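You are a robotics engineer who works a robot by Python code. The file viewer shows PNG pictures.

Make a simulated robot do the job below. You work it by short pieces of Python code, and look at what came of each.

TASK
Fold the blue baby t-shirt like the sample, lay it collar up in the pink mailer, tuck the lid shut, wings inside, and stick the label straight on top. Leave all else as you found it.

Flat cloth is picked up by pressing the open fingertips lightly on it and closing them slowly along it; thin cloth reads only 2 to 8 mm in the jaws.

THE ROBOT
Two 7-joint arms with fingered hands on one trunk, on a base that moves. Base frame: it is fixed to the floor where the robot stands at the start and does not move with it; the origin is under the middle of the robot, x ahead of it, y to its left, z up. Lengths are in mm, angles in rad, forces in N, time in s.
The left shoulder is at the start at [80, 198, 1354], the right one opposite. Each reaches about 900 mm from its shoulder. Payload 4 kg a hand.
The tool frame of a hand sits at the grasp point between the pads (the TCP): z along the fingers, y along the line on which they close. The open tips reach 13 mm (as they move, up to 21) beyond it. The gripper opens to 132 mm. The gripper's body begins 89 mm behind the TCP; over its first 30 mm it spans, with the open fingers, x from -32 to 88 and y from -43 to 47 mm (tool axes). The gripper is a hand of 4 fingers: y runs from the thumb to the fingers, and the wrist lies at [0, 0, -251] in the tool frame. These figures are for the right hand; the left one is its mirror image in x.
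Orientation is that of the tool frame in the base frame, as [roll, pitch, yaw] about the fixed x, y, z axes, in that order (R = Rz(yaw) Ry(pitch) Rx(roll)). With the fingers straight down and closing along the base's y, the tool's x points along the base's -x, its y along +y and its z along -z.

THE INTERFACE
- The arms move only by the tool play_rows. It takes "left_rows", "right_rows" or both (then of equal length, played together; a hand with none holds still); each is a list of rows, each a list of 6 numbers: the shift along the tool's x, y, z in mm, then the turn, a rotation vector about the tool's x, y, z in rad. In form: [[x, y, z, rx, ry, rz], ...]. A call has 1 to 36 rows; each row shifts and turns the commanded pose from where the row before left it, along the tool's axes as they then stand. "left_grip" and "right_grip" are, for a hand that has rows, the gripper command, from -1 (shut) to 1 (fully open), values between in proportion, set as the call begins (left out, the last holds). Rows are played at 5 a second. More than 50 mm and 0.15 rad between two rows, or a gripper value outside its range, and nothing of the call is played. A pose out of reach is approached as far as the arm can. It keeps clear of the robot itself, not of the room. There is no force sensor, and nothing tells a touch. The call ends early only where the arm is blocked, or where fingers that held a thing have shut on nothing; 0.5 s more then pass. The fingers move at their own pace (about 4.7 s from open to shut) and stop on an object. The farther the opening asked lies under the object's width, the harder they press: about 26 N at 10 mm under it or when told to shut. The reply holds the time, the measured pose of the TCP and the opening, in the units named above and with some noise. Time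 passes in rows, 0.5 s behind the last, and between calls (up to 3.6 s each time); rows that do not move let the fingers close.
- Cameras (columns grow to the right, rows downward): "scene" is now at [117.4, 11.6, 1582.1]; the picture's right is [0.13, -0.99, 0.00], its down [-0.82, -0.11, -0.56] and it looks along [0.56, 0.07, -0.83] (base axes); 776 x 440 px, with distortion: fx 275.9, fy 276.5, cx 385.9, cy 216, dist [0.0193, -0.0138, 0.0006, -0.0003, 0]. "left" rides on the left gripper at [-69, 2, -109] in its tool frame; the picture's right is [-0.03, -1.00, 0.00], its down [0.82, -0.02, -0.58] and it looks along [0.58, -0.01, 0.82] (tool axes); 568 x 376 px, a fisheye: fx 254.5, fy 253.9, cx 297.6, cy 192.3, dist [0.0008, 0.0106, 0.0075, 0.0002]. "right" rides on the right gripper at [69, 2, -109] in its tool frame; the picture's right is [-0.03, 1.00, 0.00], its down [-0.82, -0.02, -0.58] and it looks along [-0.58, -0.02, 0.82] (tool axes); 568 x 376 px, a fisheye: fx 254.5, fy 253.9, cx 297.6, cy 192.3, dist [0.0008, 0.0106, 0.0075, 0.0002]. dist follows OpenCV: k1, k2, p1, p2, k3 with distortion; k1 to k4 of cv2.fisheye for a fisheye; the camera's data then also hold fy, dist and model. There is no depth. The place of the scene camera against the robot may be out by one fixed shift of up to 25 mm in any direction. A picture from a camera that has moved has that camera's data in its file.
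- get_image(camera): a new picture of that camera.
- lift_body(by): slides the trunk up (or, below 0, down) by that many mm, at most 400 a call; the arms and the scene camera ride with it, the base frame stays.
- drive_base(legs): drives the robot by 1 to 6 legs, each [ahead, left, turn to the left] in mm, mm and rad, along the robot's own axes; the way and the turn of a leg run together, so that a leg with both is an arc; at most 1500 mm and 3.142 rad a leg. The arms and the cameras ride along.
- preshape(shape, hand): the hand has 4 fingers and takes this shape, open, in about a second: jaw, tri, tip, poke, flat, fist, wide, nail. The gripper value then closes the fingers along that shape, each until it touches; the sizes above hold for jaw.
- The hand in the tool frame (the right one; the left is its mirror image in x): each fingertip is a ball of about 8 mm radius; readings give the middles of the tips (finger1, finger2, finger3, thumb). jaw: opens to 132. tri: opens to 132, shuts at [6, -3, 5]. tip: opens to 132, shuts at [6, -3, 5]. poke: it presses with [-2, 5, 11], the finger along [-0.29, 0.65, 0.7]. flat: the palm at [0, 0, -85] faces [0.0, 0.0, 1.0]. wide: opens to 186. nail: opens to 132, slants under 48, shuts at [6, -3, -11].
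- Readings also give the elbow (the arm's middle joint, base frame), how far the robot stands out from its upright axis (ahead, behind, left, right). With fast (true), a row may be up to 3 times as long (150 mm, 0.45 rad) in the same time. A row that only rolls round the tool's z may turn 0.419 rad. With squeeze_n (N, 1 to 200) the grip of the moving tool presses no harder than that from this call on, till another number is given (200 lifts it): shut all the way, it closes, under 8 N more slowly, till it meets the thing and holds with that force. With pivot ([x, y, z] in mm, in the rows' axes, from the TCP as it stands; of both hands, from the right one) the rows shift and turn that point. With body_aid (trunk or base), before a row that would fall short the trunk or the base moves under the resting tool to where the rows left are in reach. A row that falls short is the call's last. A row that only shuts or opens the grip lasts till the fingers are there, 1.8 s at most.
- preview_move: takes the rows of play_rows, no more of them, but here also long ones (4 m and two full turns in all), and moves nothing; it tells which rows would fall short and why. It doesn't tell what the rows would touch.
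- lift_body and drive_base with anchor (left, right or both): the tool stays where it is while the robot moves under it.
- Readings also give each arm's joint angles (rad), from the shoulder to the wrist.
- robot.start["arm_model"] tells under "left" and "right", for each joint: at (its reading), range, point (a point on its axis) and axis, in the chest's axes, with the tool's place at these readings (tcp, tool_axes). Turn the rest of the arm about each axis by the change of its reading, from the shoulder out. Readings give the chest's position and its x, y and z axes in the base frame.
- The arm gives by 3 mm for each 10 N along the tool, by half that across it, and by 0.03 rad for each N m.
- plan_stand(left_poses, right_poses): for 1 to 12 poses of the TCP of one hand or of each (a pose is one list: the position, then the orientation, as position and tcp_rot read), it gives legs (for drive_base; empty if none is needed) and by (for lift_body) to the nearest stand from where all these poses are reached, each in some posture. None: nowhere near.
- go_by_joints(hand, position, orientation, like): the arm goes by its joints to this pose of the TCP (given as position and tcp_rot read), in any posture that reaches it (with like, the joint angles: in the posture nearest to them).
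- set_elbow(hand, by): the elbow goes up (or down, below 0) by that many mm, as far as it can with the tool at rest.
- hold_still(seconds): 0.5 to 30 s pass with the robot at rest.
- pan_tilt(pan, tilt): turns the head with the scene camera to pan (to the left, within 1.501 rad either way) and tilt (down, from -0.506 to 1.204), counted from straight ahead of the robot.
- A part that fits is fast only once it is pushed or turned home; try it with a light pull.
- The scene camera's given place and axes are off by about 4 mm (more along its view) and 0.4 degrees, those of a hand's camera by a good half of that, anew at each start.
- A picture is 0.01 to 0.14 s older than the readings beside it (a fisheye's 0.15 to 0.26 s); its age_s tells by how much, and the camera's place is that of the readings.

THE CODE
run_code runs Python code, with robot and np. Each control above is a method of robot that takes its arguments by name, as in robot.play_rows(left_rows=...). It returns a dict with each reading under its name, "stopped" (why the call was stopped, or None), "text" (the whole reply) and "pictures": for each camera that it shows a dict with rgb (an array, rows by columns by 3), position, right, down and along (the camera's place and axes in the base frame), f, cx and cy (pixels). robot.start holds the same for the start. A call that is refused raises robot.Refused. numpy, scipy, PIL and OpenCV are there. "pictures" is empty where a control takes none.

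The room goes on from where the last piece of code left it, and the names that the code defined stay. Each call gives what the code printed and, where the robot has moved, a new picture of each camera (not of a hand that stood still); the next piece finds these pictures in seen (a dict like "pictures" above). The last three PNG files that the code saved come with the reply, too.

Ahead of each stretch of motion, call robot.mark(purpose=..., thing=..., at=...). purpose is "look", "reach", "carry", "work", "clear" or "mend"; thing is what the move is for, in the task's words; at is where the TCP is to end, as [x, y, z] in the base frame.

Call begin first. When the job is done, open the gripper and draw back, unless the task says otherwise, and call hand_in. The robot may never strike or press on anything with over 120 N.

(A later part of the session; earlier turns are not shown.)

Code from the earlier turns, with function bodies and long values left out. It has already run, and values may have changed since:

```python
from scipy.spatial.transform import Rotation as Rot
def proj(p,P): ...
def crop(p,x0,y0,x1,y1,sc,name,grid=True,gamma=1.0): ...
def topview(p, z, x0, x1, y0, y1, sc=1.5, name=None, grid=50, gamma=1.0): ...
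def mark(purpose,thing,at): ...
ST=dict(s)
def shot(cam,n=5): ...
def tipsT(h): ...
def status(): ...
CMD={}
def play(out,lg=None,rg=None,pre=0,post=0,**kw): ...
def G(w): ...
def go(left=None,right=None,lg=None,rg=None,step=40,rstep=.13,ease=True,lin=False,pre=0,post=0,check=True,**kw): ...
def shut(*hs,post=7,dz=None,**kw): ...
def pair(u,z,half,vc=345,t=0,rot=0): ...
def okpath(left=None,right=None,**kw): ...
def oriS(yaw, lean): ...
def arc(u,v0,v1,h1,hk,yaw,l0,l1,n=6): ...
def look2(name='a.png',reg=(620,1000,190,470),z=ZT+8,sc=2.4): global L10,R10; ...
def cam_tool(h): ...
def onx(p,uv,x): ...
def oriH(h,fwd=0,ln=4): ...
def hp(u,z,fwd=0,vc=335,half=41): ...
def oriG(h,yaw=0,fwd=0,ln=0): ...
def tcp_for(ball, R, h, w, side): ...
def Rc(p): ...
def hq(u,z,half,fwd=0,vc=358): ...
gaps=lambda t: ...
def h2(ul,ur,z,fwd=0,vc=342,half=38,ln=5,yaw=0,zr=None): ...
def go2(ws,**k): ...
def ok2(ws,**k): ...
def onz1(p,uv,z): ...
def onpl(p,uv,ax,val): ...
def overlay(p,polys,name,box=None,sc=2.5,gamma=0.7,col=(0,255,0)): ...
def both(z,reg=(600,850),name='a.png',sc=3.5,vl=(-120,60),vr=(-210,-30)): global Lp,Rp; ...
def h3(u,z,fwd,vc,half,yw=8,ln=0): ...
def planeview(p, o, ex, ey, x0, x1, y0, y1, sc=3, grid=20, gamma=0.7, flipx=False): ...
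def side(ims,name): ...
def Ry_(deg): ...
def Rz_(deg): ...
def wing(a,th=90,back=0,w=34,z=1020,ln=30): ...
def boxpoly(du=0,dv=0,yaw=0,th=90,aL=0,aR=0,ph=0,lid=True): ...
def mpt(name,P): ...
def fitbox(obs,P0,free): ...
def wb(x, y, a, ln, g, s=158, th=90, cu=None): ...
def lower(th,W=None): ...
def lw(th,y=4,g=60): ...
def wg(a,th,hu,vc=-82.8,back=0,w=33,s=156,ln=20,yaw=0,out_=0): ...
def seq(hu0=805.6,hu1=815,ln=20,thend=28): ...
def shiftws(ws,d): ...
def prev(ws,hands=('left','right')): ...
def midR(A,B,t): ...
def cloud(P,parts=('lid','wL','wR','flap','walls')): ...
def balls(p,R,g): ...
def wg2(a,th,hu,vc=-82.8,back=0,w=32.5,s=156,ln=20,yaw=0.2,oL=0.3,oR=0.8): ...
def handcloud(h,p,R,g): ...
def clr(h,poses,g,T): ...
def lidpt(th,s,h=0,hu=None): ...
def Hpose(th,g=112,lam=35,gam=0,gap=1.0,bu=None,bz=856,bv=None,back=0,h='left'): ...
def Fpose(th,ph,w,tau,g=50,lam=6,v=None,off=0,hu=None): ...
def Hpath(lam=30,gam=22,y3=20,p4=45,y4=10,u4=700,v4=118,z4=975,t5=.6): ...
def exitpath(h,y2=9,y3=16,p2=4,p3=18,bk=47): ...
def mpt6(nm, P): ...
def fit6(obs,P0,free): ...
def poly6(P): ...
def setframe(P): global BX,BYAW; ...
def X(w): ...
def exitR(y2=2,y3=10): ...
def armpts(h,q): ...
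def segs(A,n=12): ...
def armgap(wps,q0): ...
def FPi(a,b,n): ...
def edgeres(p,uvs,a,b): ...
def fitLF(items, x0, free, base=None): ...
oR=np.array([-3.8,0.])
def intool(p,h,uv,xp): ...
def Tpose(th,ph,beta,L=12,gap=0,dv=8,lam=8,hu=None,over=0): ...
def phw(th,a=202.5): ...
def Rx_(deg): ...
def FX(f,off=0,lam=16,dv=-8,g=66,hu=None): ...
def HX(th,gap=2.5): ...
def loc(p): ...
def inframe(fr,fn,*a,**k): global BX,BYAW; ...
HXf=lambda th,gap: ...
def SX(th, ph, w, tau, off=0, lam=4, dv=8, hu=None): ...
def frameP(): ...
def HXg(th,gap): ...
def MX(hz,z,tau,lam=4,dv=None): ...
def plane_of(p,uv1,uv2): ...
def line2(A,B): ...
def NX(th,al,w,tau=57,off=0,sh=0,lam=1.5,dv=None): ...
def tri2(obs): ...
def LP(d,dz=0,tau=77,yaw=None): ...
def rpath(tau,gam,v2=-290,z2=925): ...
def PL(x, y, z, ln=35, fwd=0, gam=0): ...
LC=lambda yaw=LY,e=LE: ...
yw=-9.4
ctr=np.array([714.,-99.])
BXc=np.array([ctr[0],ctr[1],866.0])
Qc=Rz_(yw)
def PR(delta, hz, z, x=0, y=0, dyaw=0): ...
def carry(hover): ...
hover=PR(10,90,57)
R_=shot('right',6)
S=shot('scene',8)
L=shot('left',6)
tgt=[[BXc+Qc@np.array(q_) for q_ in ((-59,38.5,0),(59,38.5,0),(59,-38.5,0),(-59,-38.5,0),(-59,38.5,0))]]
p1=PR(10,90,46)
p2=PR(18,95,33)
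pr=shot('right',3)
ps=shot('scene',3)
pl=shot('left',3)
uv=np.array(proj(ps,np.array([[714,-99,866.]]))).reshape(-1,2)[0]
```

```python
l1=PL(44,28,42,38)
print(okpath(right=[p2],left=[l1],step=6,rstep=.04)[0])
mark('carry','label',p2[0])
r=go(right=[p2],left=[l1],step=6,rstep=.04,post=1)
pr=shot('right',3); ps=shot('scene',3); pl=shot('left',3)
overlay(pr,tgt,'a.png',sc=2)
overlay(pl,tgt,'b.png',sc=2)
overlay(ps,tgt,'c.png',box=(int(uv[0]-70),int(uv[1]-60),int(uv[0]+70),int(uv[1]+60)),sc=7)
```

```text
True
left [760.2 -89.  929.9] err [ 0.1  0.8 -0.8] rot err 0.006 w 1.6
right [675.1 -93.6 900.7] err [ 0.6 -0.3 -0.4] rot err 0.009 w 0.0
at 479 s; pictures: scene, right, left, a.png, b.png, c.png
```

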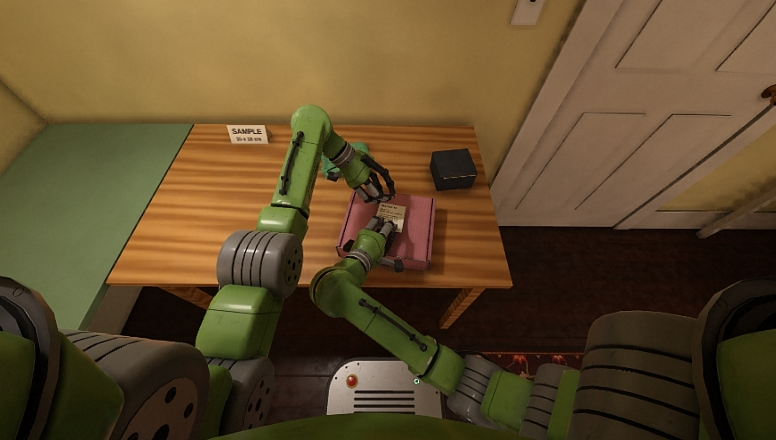

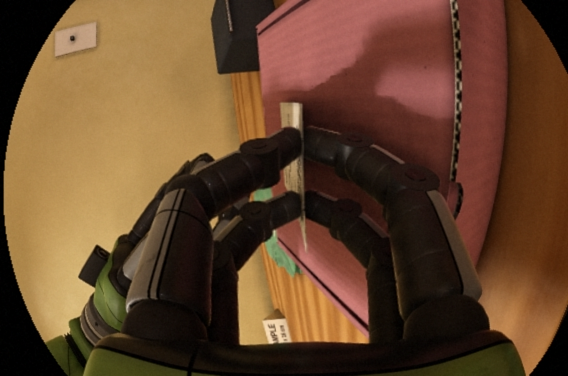

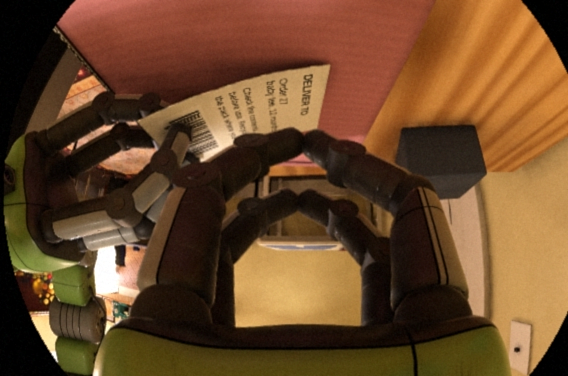

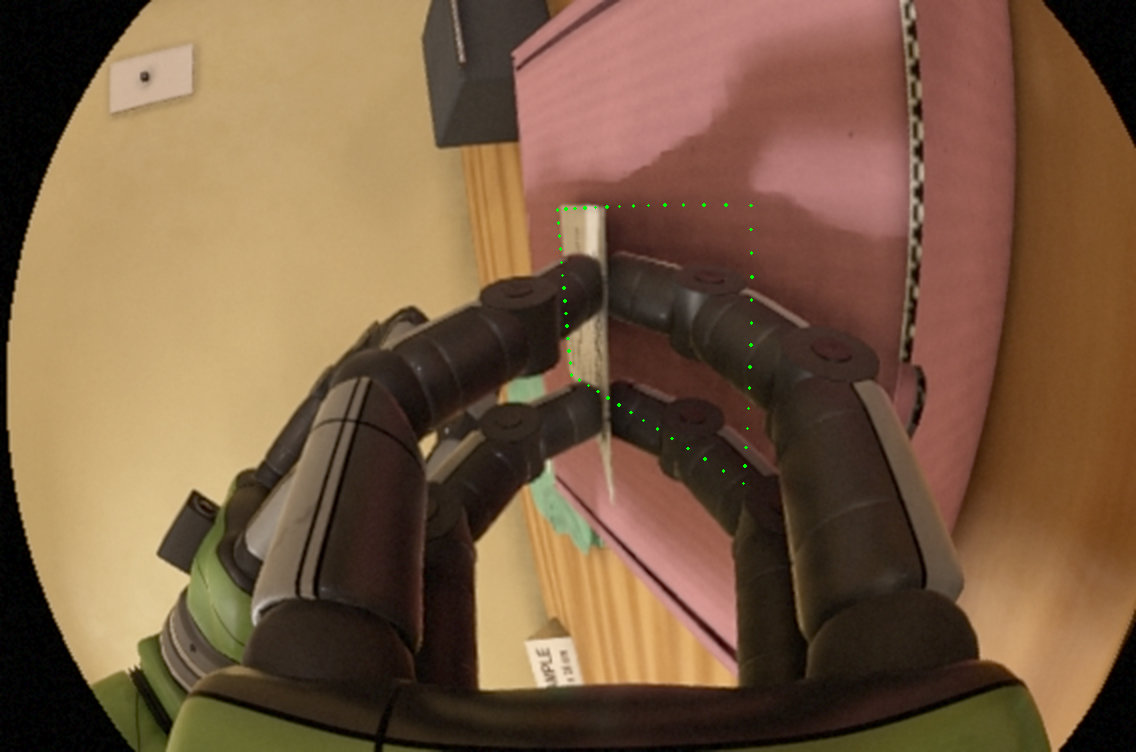

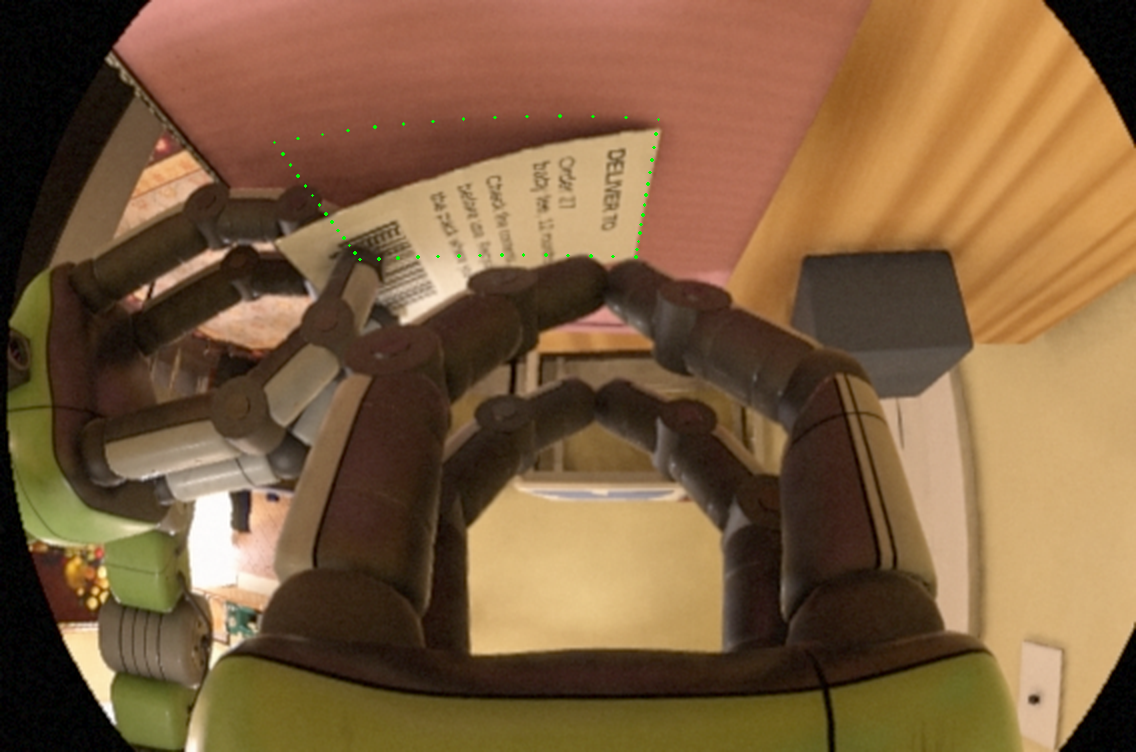

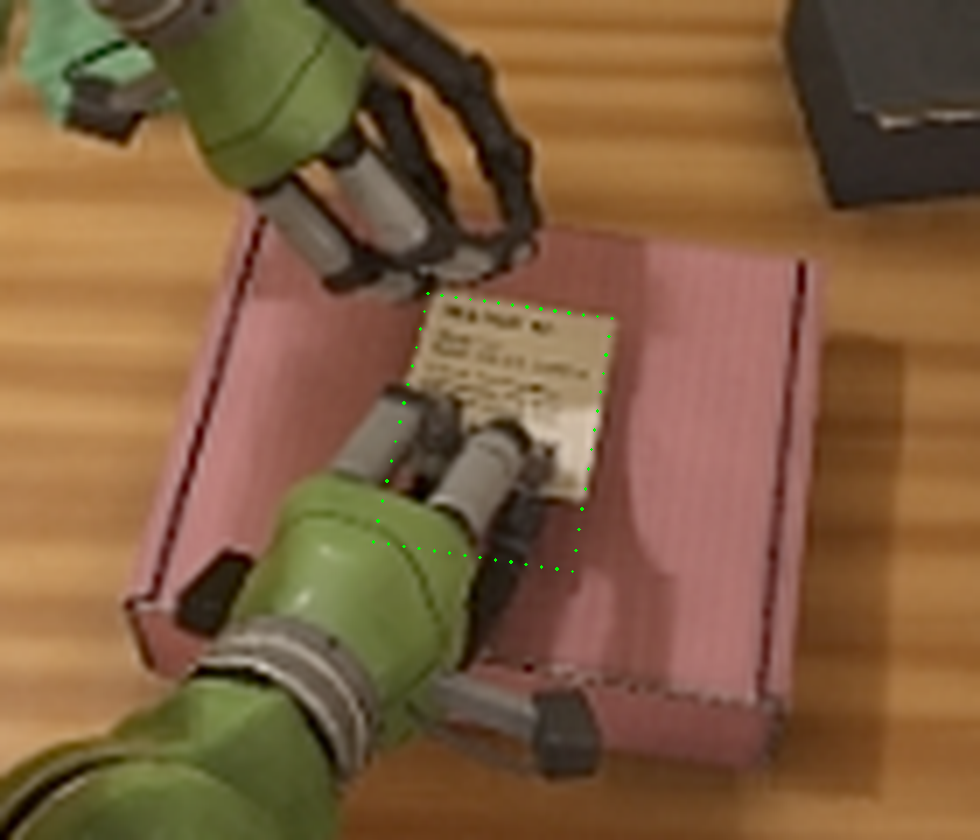

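```python
l2=PL(45,4,20,38); l3=PL(45,0,7,38); l4=PL(45,0,-2.5,38)
print(okpath(left=[l2,l3,l4],step=8,rstep=.04)[0])
mark('work','label',l4[0])
r=go(left=[l2,l3,l4],step=7,rstep=.04,post=3)
print(tipsT('left'))
pr=shot('right',3); ps=shot('scene',3); pl=shot('left',3)
overlay(pr,tgt,'a.png',sc=2)
overlay(pl,tgt,'b.png',sc=2)
overlay(ps,tgt,'c.png',box=(int(uv[0]-70),int(uv[1]-60),int(uv[0]+70),int(uv[1]+60)),sc=7)
```

```text
True
left [ 756.3 -118.   889.8] err [-0.2 -0.4  3.6] rot err 0.004 w 0.0
[[ 753.2 -106.   875.6]
 [ 749.3 -133.1  897.4]
 [ 757.2 -134.2  898.1]
 [ 764.  -106.6  876.2]]
at 482 s; pictures: scene, left, a.png, b.png, c.png
```

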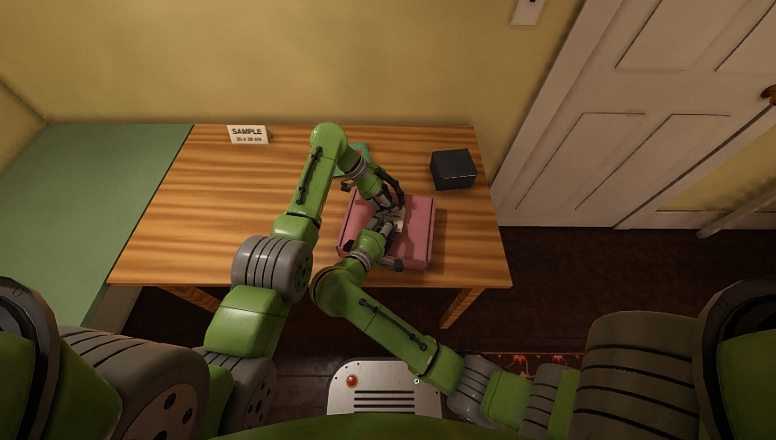

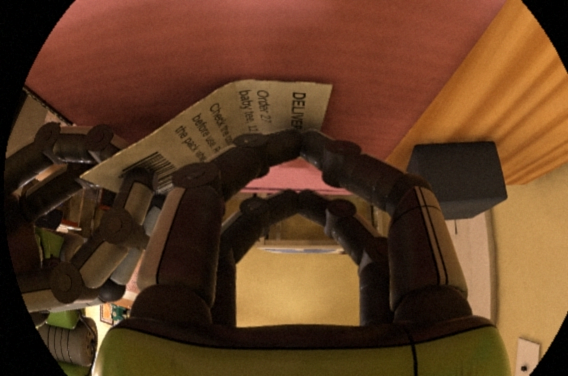

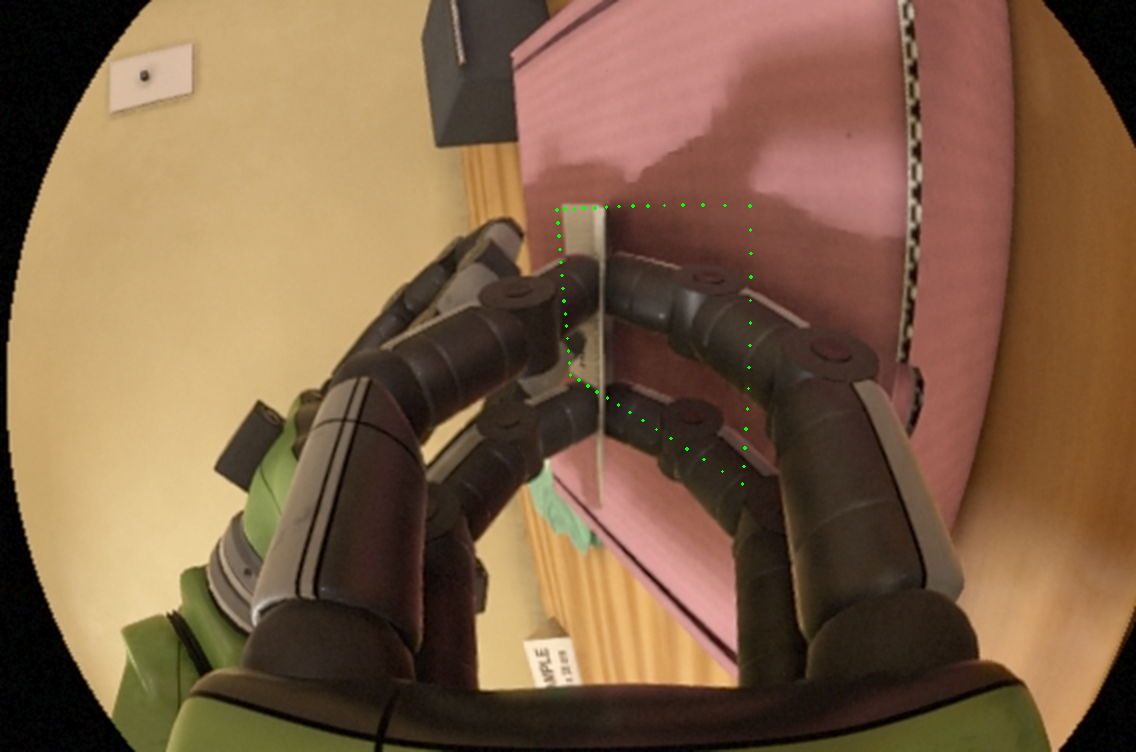

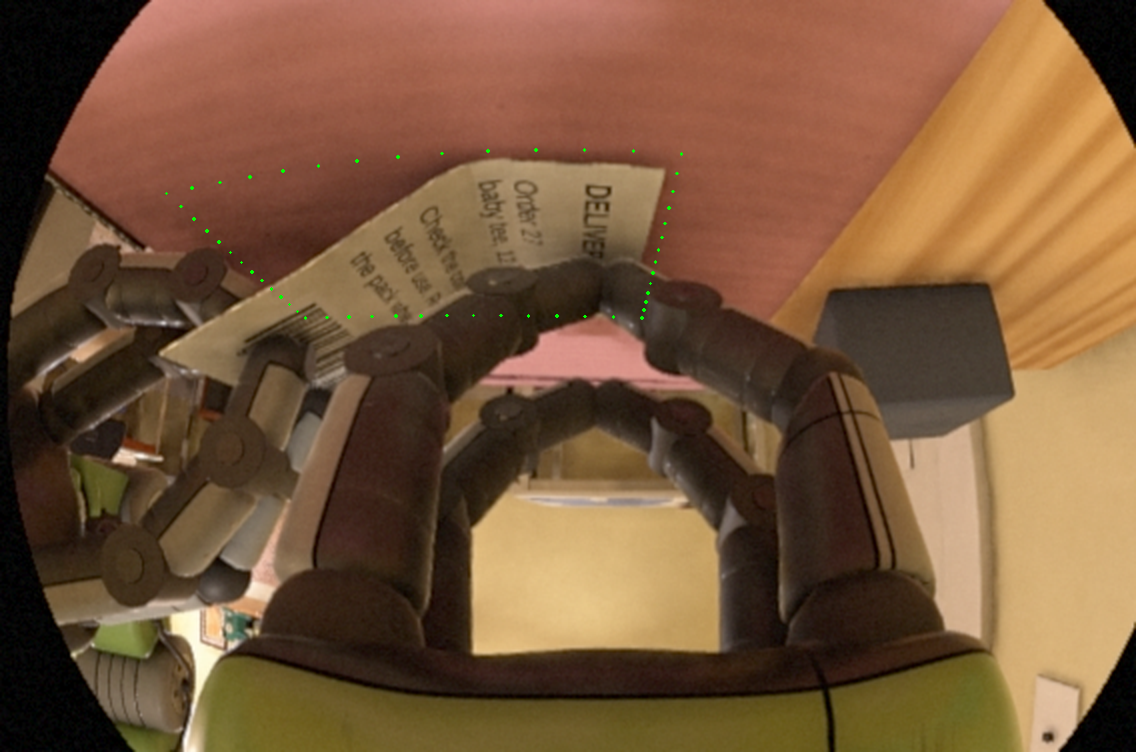

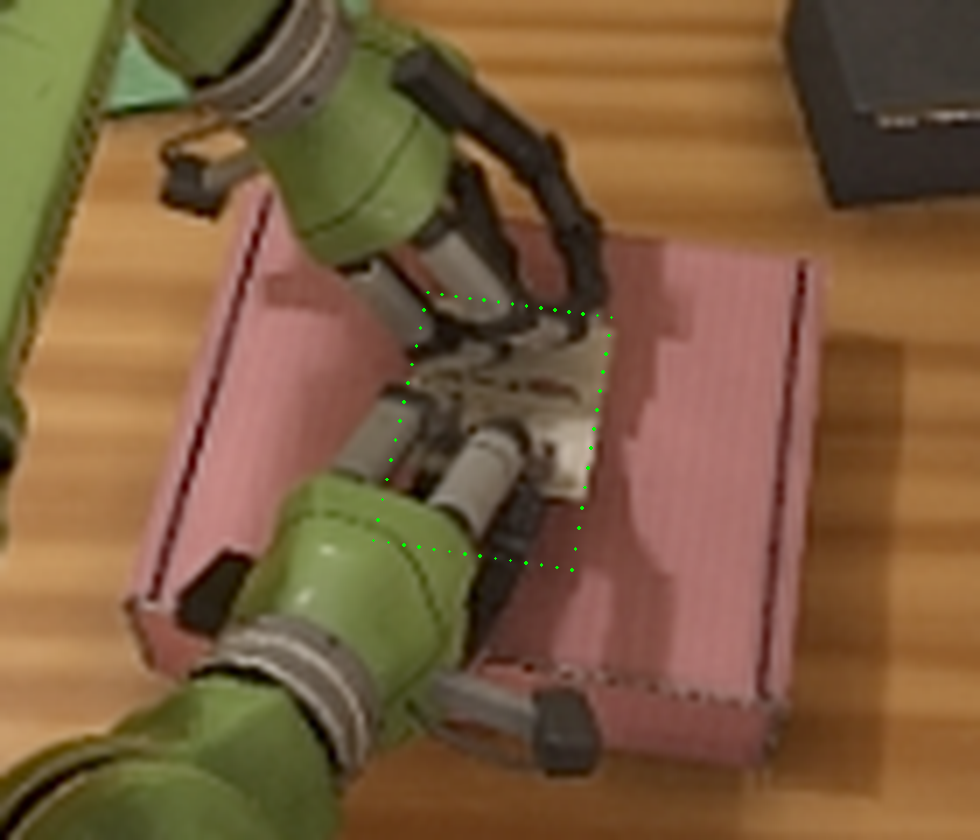

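```python
print(tipsT('right'))
p,R=CMD['right']; print(R)
for w in (0,14,24):
    try:
        C=handcloud(p,R,w)
    except Exception as e:
        print(e); break
    C=np.array(C); print(w,C.shape,C[np.argsort(C[:,2])[:3]])
```

```text
[[ 669.7 -111.1  894.6]
 [ 683.1  -78.   893.7]
 [ 688.   -78.7  903.2]
 [ 673.9 -113.8  904. ]]
[[-0.4 -0.5  0.8]
 [-0.9  0.1 -0.4]
 [ 0.1 -0.9 -0.5]]
handcloud() missing 1 required positional argument: 'g'
at 482 s; pictures: none, as the robot has not moved
```

```python
p,R=CMD['right']
def lowest(p,R,w):
    C,rad=handcloud('right',p,R,w); L=(C-BXc)@Qc
    m=(L[:,0]>-97-rad)&(abs(L[:,1])<125)
    i=np.argmin(np.where(m,L[:,2]-rad,1e3)); return np.round(L[i],1),round(L[i,2]-rad[i],1)
for w in (-3,0,10,14,24): print(w,lowest(p,R,w))
print((balls(p,R,0)-BXc)@Qc)
print(Qc.T@R)
# withdraw along label's plane
for d in (10,20,30,45):
    q=p-d*R[:,2]; print(d,lowest(q,R,14),np.round((balls(q,R,14)-BXc)@Qc,0).tolist())
```

```text
-3 (array([-88.8,  27.9,  12.1]), np.float64(0.6))
0 (array([-89. ,  27.9,  11.6]), np.float64(0.1))
10 (array([-89.9,  28. ,  10. ]), np.float64(-1.5))
14 (array([-90.2,  28. ,   9.4]), np.float64(-2.1))
24 (array([-91.1,  28.1,   7.8]), np.float64(-3.7))
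[[-44.1 -19.1  27.5]
 [-36.6 -19.7  41.6]
 [-35.4  15.7  24.4]
 [-27.9  15.1  38.5]]
[[-0.2 -0.5  0.8]
 [-1.   0.  -0.3]
 [ 0.1 -0.9 -0.5]]
10 (array([-98.7,  30.5,  14. ]), np.float64(2.5)) [[-56.0, -16.0, 26.0], [-42.0, -17.0, 52.0], [-47.0, 19.0, 23.0], [-33.0, 17.0, 49.0]]
20 (array([-107.2,   33.1,   18.7]), np.float64(7.2)) [[-64.0, -14.0, 31.0], [-50.0, -15.0, 57.0], [-56.0, 21.0, 28.0], [-42.0, 20.0, 54.0]]
30 (array([-102.3,   32.3,   23.7]), np.float64(13.0)) [[-73.0, -11.0, 35.0], [-59.0, -12.0, 62.0], [-64.0, 24.0, 32.0], [-50.0, 22.0, 59.0]]
45 (array([-101.6,   32.8,   31.1]), np.float64(21.1)) [[-86.0, -7.0, 42.0], [-71.0, -9.0, 69.0], [-77.0, 27.0, 39.0], [-63.0, 26.0, 66.0]]
at 482 s; pictures: none, as the robot has not moved
```

```python
p,R=CMD['right']
q0=p-3*R[:,1]; q1=q0-48*R[:,2]
mark('clear','label',q1)
seq=[(p,R)]*3+[(p-1*R[:,1],R),(p-2*R[:,1],R),(q0,R),(q0,R),(q0,R)]
r=play({'right':seq},rg=G(16))
print(ST['right_width'])
if ST['right_width']>8:
    r=go(right=[(q1,R)],step=7,post=1)
pr=shot('right',3); ps=shot('scene',3); pl=shot('left',3)
overlay(pr,tgt,'a.png',sc=2)
overlay(pl,tgt,'b.png',sc=2)
overlay(ps,tgt,'c.png',box=(int(uv[0]-70),int(uv[1]-60),int(uv[0]+70),int(uv[1]+60)),sc=7)
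```

```text
right [676.6 -94.  903.2] err [ 0.7 -0.4 -0.6] rot err 0.009 w 15.4
15.4
Traceback (most recent call last):
  File "code228", line 8, in <module>
    r=go(right=[(q1,R)],step=7,post=1)
  File "code16", line 48, in go
    if 'every row is in reach' not in t: raise RuntimeError('NOT PLAYED: '+t[:900])
                                         ^^^^^^^^^^^^^^^^^^^^^^^^^^^^^^^^^^^^^^^^^^
RuntimeError: NOT PLAYED: right hand would fall short: row 4, 5, 6, 7 (row 4: the arm would meet the other arm; short by 5.0 mm and 0.0 rad; the last pose is in reach with the trunk moved by 50.0 mm; with body_aid the robot looks for a place from which the rows are in reach)
right fingertips at the last pose, as now bent (base frame): [[615.0, -156.0, 910.0], [632.0, -125.0, 907.0], [647.0, -130.0, 935.0], [628.0, -162.0, 939.0]]
at 486 s; pictures: scene, right
```

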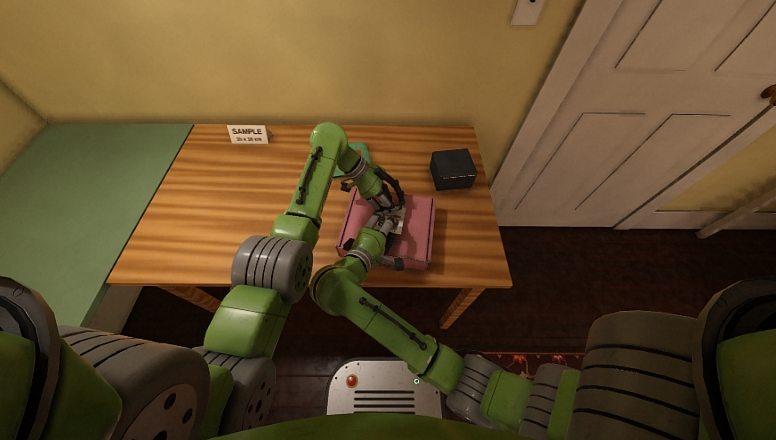

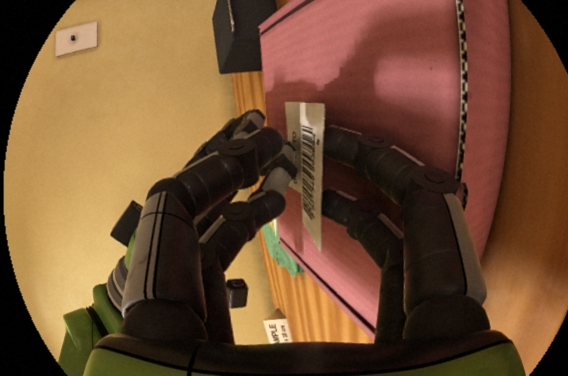

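```python
p,R=CMD['right']
for dy,dyaw,dz in [(0,0,18),(0,10,18),(0,20,18),(-10,15,14),(-10,25,14)]:
    q1=p+Qc@np.array([-45,dy,dz]); R1=Rz_(np.radians(dyaw))@R if False else Rot.from_euler('z',dyaw,degrees=True).as_matrix()@R
    ok,t=okpath(right=[(q1,R1)],step=7,rstep=.05)
    print(dy,dyaw,dz,ok,'' if ok else t[:200],lowest(q1,R1,16),np.round((balls(q1,R1,16)-BXc)@Qc,0).tolist())
```

```text
0 0 18 True  (array([-101.2,   20. ,   32.2]), np.float64(22.7)) [[-91.0, -19.0, 41.0], [-76.0, -20.0, 69.0], [-83.0, 16.0, 38.0], [-68.0, 15.0, 66.0]]
0 10 18 True  (array([-104.6,   16.6,   32.2]), np.float64(22.7)) [[-88.0, -20.0, 41.0], [-73.0, -19.0, 69.0], [-86.0, 16.0, 38.0], [-71.0, 17.0, 66.0]]
0 20 18 True  (array([-101.1,   13.5,   34.1]), np.float64(25.1)) [[-85.0, -21.0, 41.0], [-70.0, -17.0, 69.0], [-89.0, 15.0, 38.0], [-74.0, 19.0, 66.0]]
-10 15 14 True  (array([-106. ,    4.7,   28.2]), np.float64(18.7)) [[-87.0, -30.0, 37.0], [-72.0, -28.0, 65.0], [-87.0, 5.0, 34.0], [-72.0, 8.0, 62.0]]
-10 25 14 True  (array([-102.3,    1.9,   30.1]), np.float64(21.1)) [[-83.0, -31.0, 37.0], [-69.0, -25.0, 65.0], [-90.0, 5.0, 34.0], [-76.0, 10.0, 62.0]]
at 486 s; pictures: scene
```

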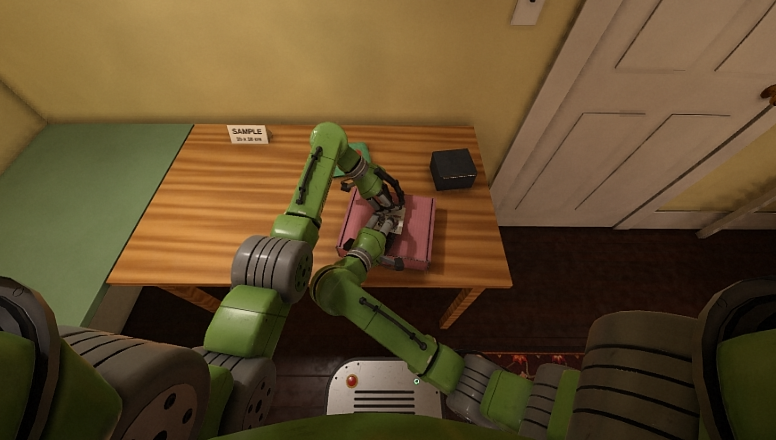

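```python
q1=p+Qc@np.array([-45,0,14]); R1=Rot.from_euler('z',12,degrees=True).as_matrix()@R
mark('clear','label',q1)
r=go(right=[(q1,R1)],step=7,rstep=.05,post=1)
pr=shot('right',3); ps=shot('scene',3); pl=shot('left',3)
overlay(pr,tgt,'a.png',sc=2)
overlay(pl,tgt,'b.png',sc=2)
overlay(ps,tgt,'c.png',box=(int(uv[0]-70),int(uv[1]-60),int(uv[0]+70),int(uv[1]+60)),sc=7)
```

```text
right [631.6 -86.8 916.9] err [ 0.1 -0.5 -0.9] rot err 0.006 w 15.4
at 488 s; pictures: scene, right, a.png, b.png, c.png
```

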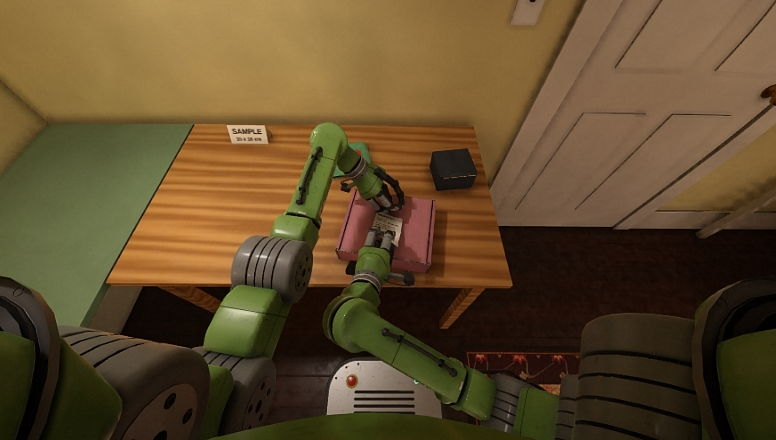

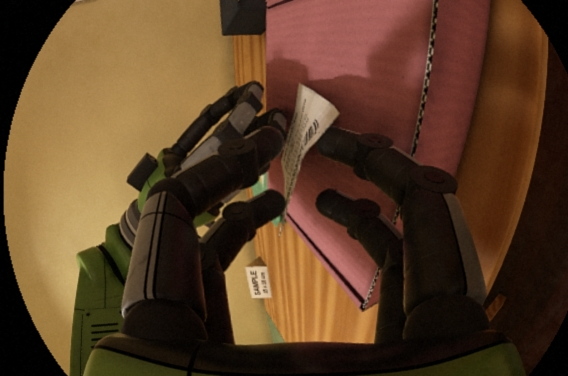

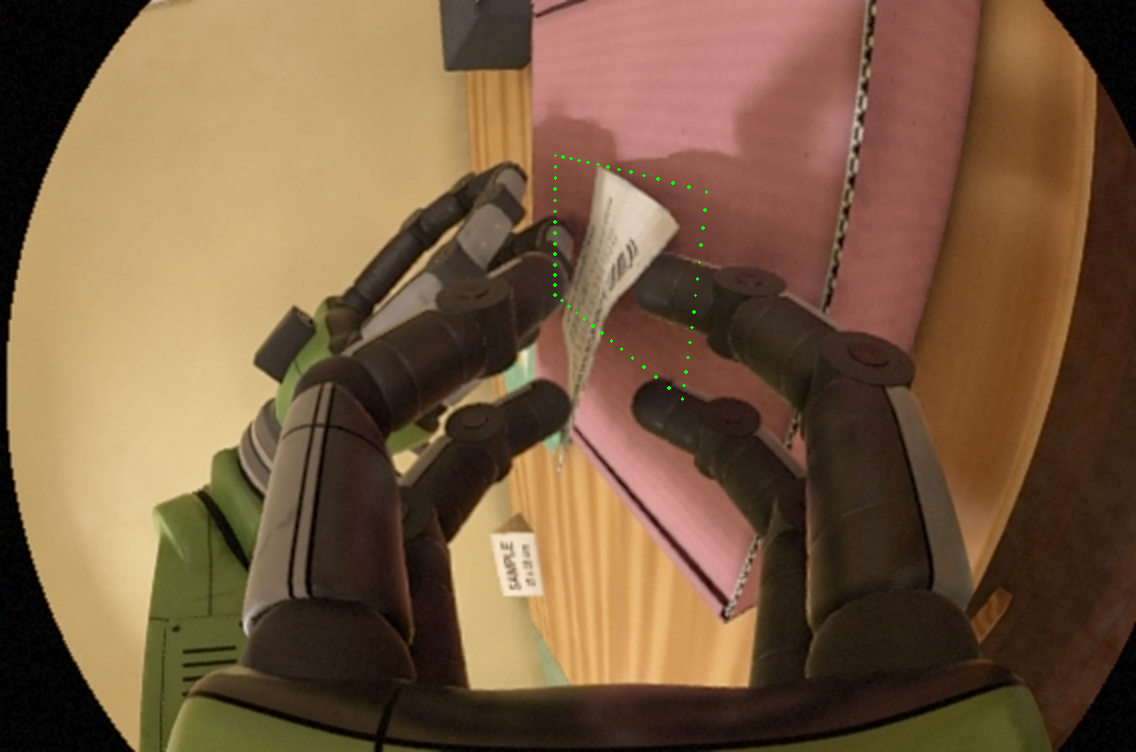

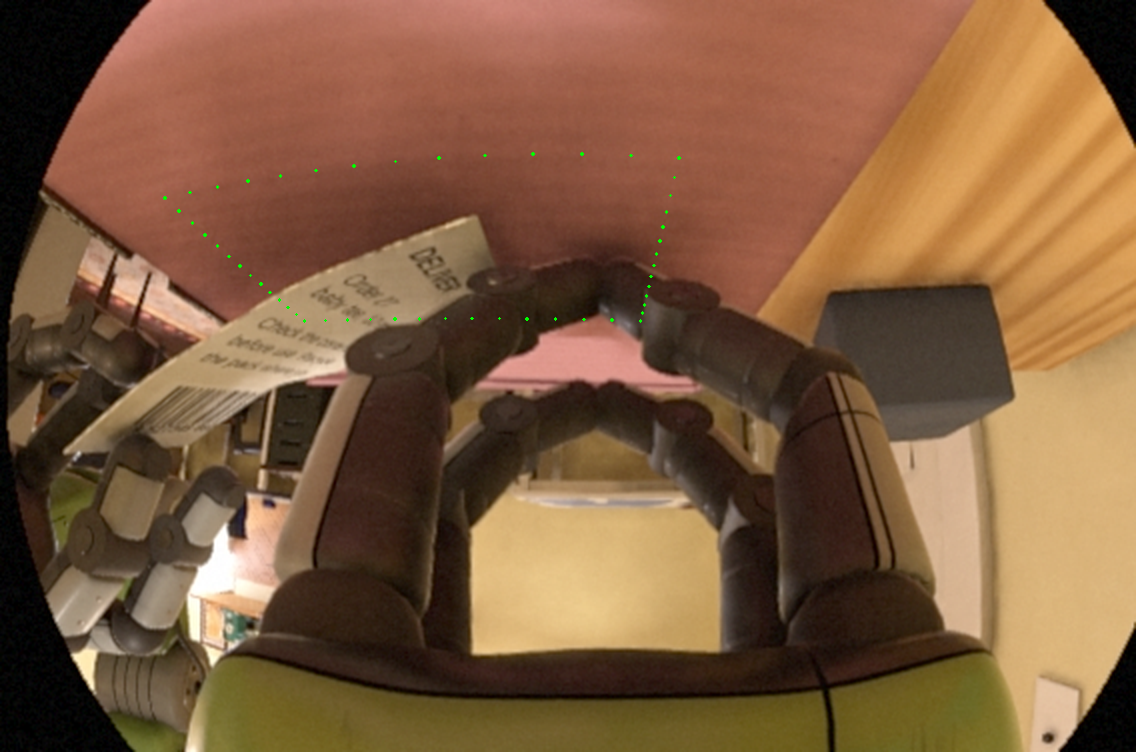

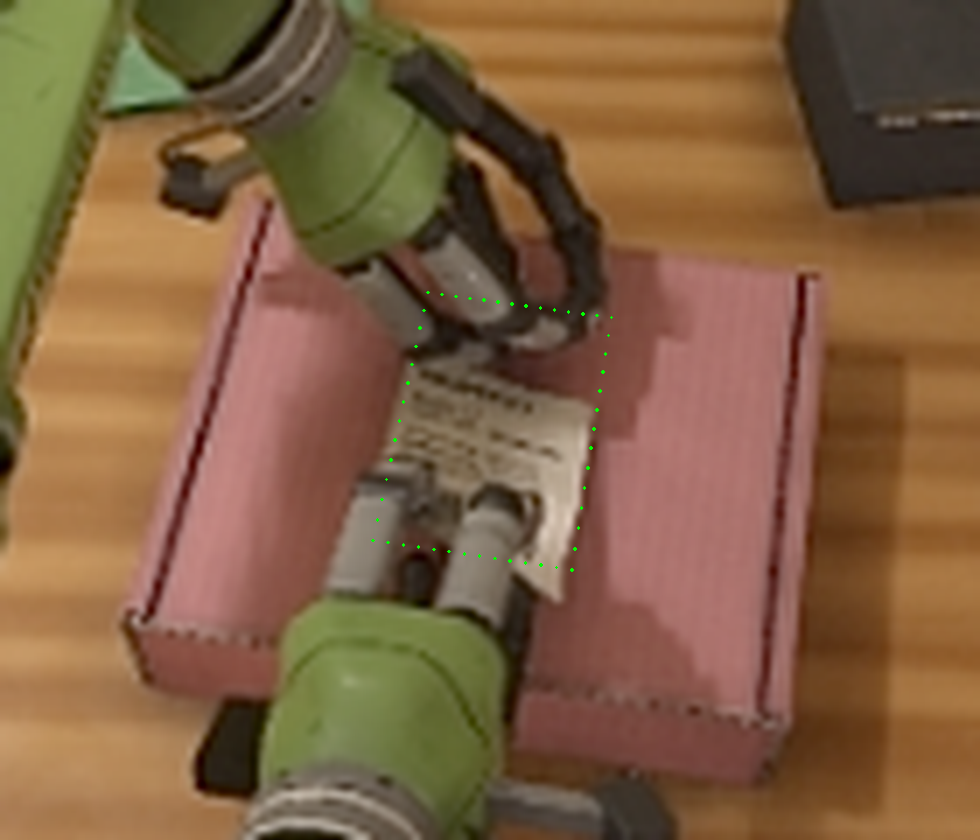

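```python
pr=shot('right',8); ps=shot('scene',8); pl=shot('left',8)
crop(pr,230,60,400,260,6,'a.png',gamma=0.6)
crop(pl,0,80,280,300,4,'b.png',gamma=0.6)
crop(ps,350,195,425,265,13,'c.png',gamma=0.7)
print(tipsT('right')); print(tipsT('left')); status()
```

```text
[[ 625.1 -104.9  902.4]
 [ 631.7  -70.1  898.4]
 [ 647.5  -70.9  926.9]
 [ 639.4 -106.5  930.7]]
[[ 753.8 -105.7  874.6]
 [ 750.1 -131.8  897.4]
 [ 757.7 -133.8  898.1]
 [ 764.3 -107.1  874.2]]
left [ 756.8 -117.7  888.8] x [-0.13, -0.77, 0.62] z [-0.1, -0.61, -0.79] w 0.3 jaw q [-0.16, 0.09, 1.18, 0.34, 1.31, -1.96, -2.48]
right [631.6 -86.8 916.9] x [-0.2, -0.98, 0.08] z [0.86, -0.22, -0.46] w 15.4 jaw q [-1.12, -0.34, 0.34, 1.92, 1.48, 1.89, 0.48]
base [213.  -85.7] -0.002 chest z 1291.9 t 487.6
at 488 s; pictures: a.png, b.png, c.png
```

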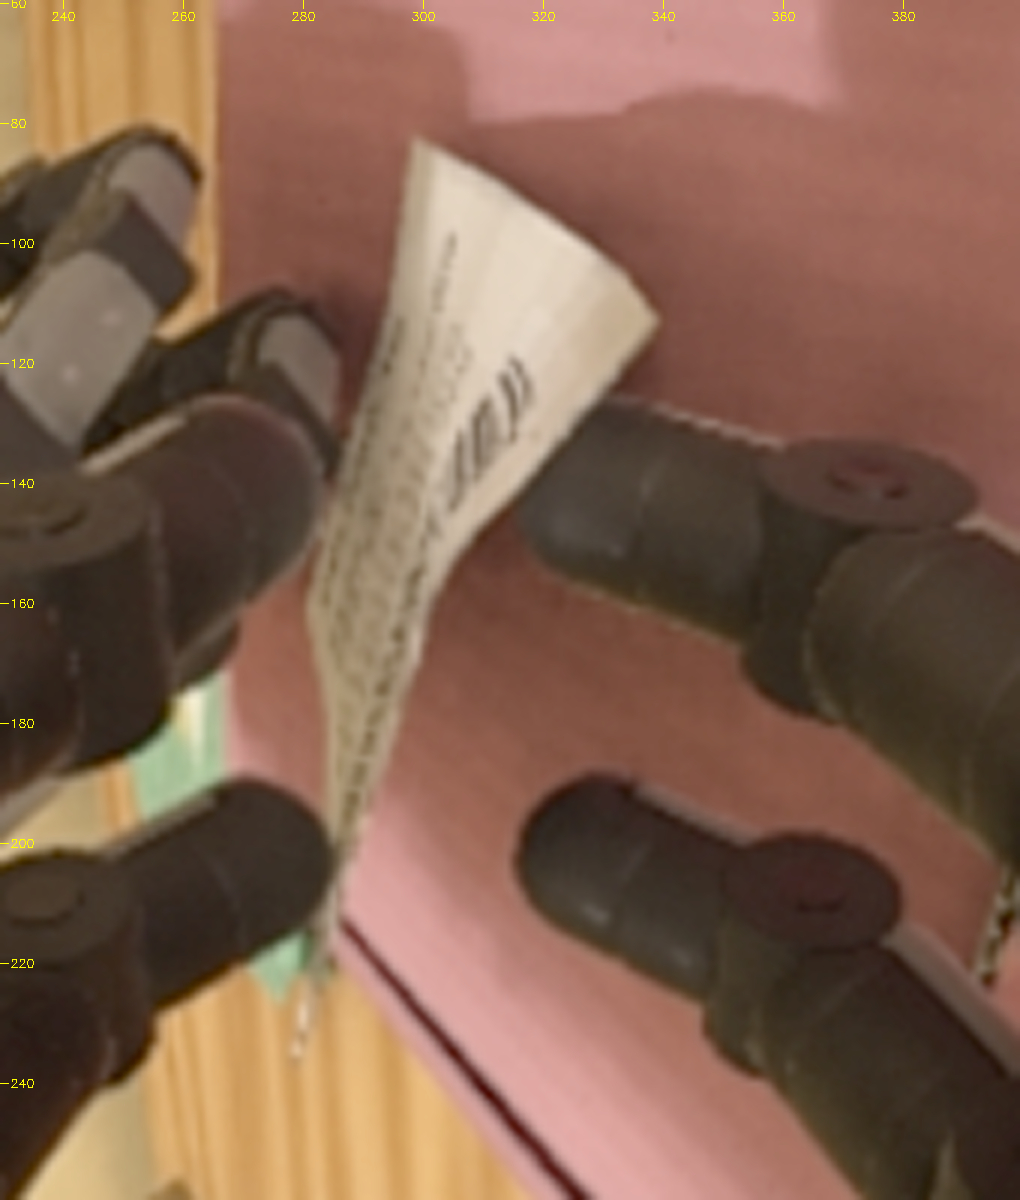

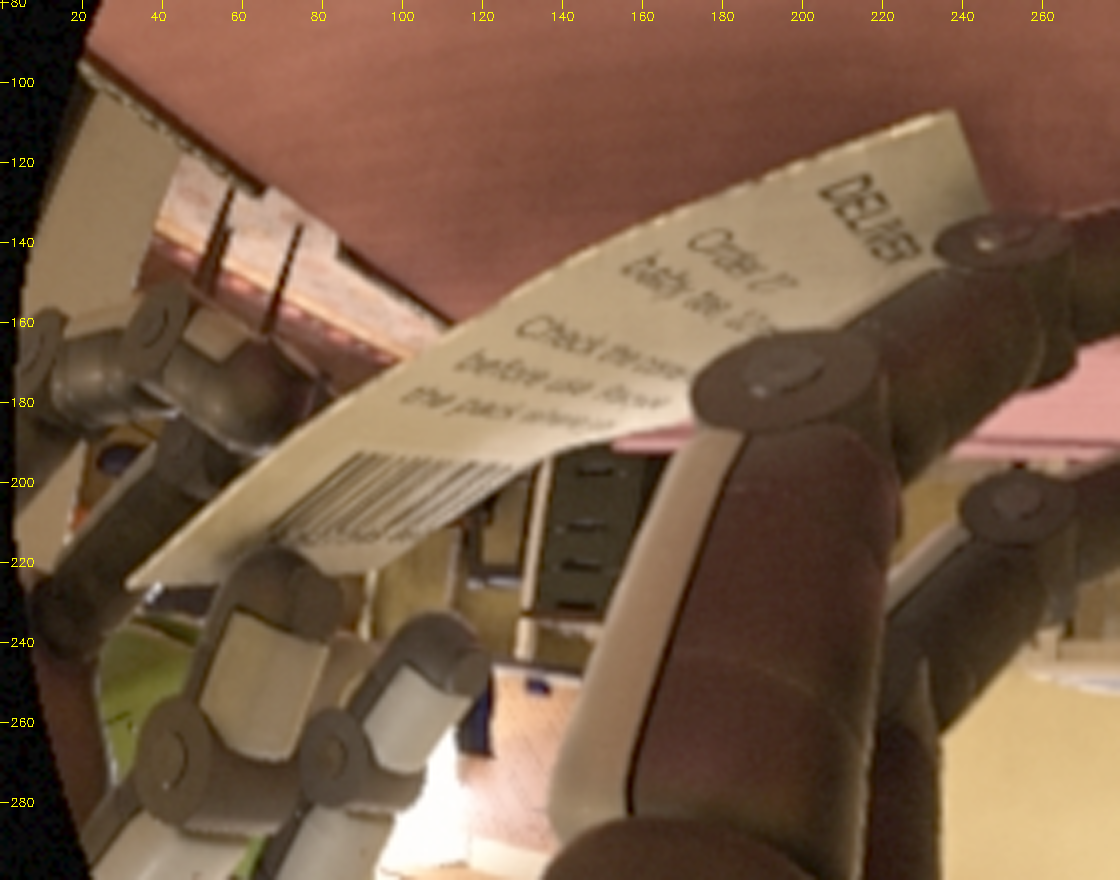

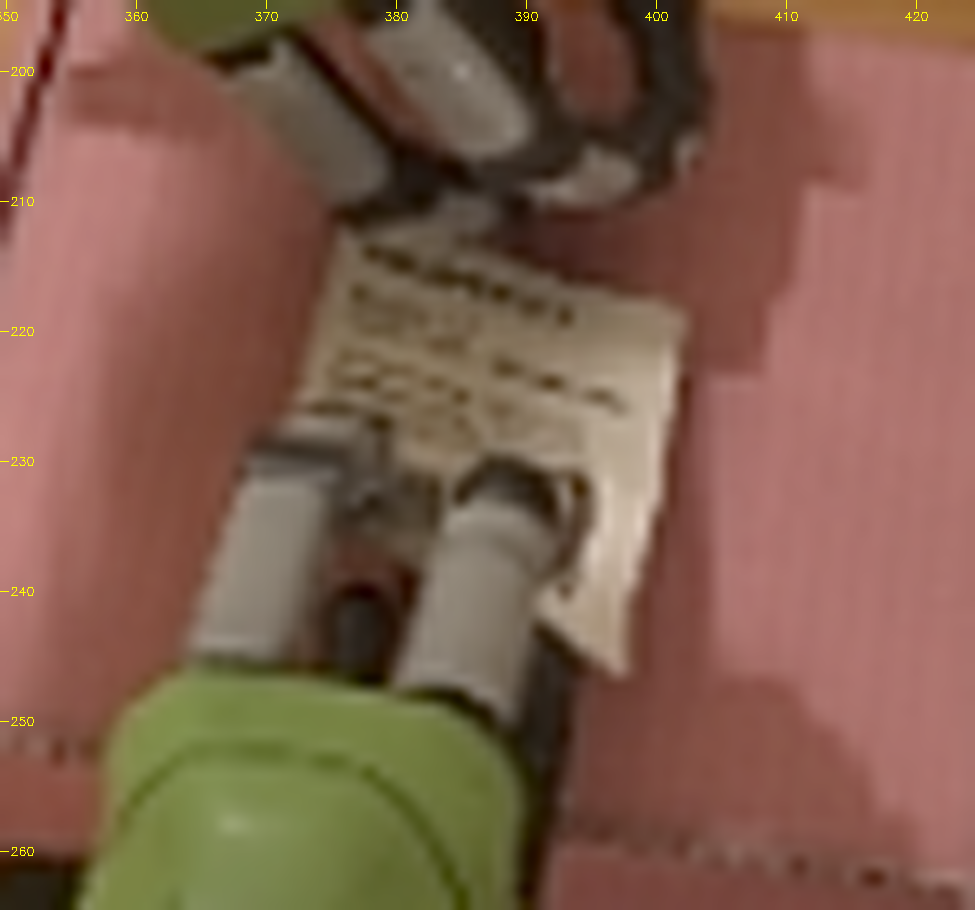

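```python
cs={'FL':[(pl,(238,107.5)),(ps,(375.5,212.5)),(pr,(281+3.8,160))],
    'FR':[(ps,(402.3,218.5)),(pr,(299+3.8,82.5))],
    'NR':[(ps,(397.5,246.5)),(pr,(339+3.8,112.5))],
    'NL':[(pl,(31,226)),(pr,(279+3.8,236))]}
C={}
for k,o in cs.items():
    x,e=tri2(o); C[k]=x; print(k,x,np.round((x-BXc)@Qc,1),e)
for a,b in [('FL','FR'),('NL','NR'),('FL','NL'),('FR','NR')]: print(a,b,np.linalg.norm(C[a]-C[b]))
print((tipsT('right')-BXc)@Qc)
topview(ps,866,580,850,-250,50,sc=3.4,name='a.png',gamma=.7)
crop(pr,200,0,568,330,3,'b.png',gamma=.6)
```

```text
FL [739.3 -65.6 875.9] [19.5 37.1  9.9] [3.8, 3.7, 0.9]
FR [ 728.  -138.6  858. ] [ 20.3 -36.8  -8. ] [0.1, 0.1]
NR [ 620.7 -120.5  896.5] [-88.5 -36.5  30.5] [0.6, 0.6]
NL [630.6 -57.8 927.6] [-89.   27.1  61.6] [0.7, 0.7]
FL FR 76.02653307423869
NL NR 70.74377693004344
FL NL 120.57792549424039
FR NR 115.4770488353679
[[-86.7 -20.4  36.4]
 [-85.9  15.1  32.4]
 [-70.2  16.8  60.9]
 [-72.3 -19.6  64.7]]
at 488 s; pictures: a.png, b.png
```

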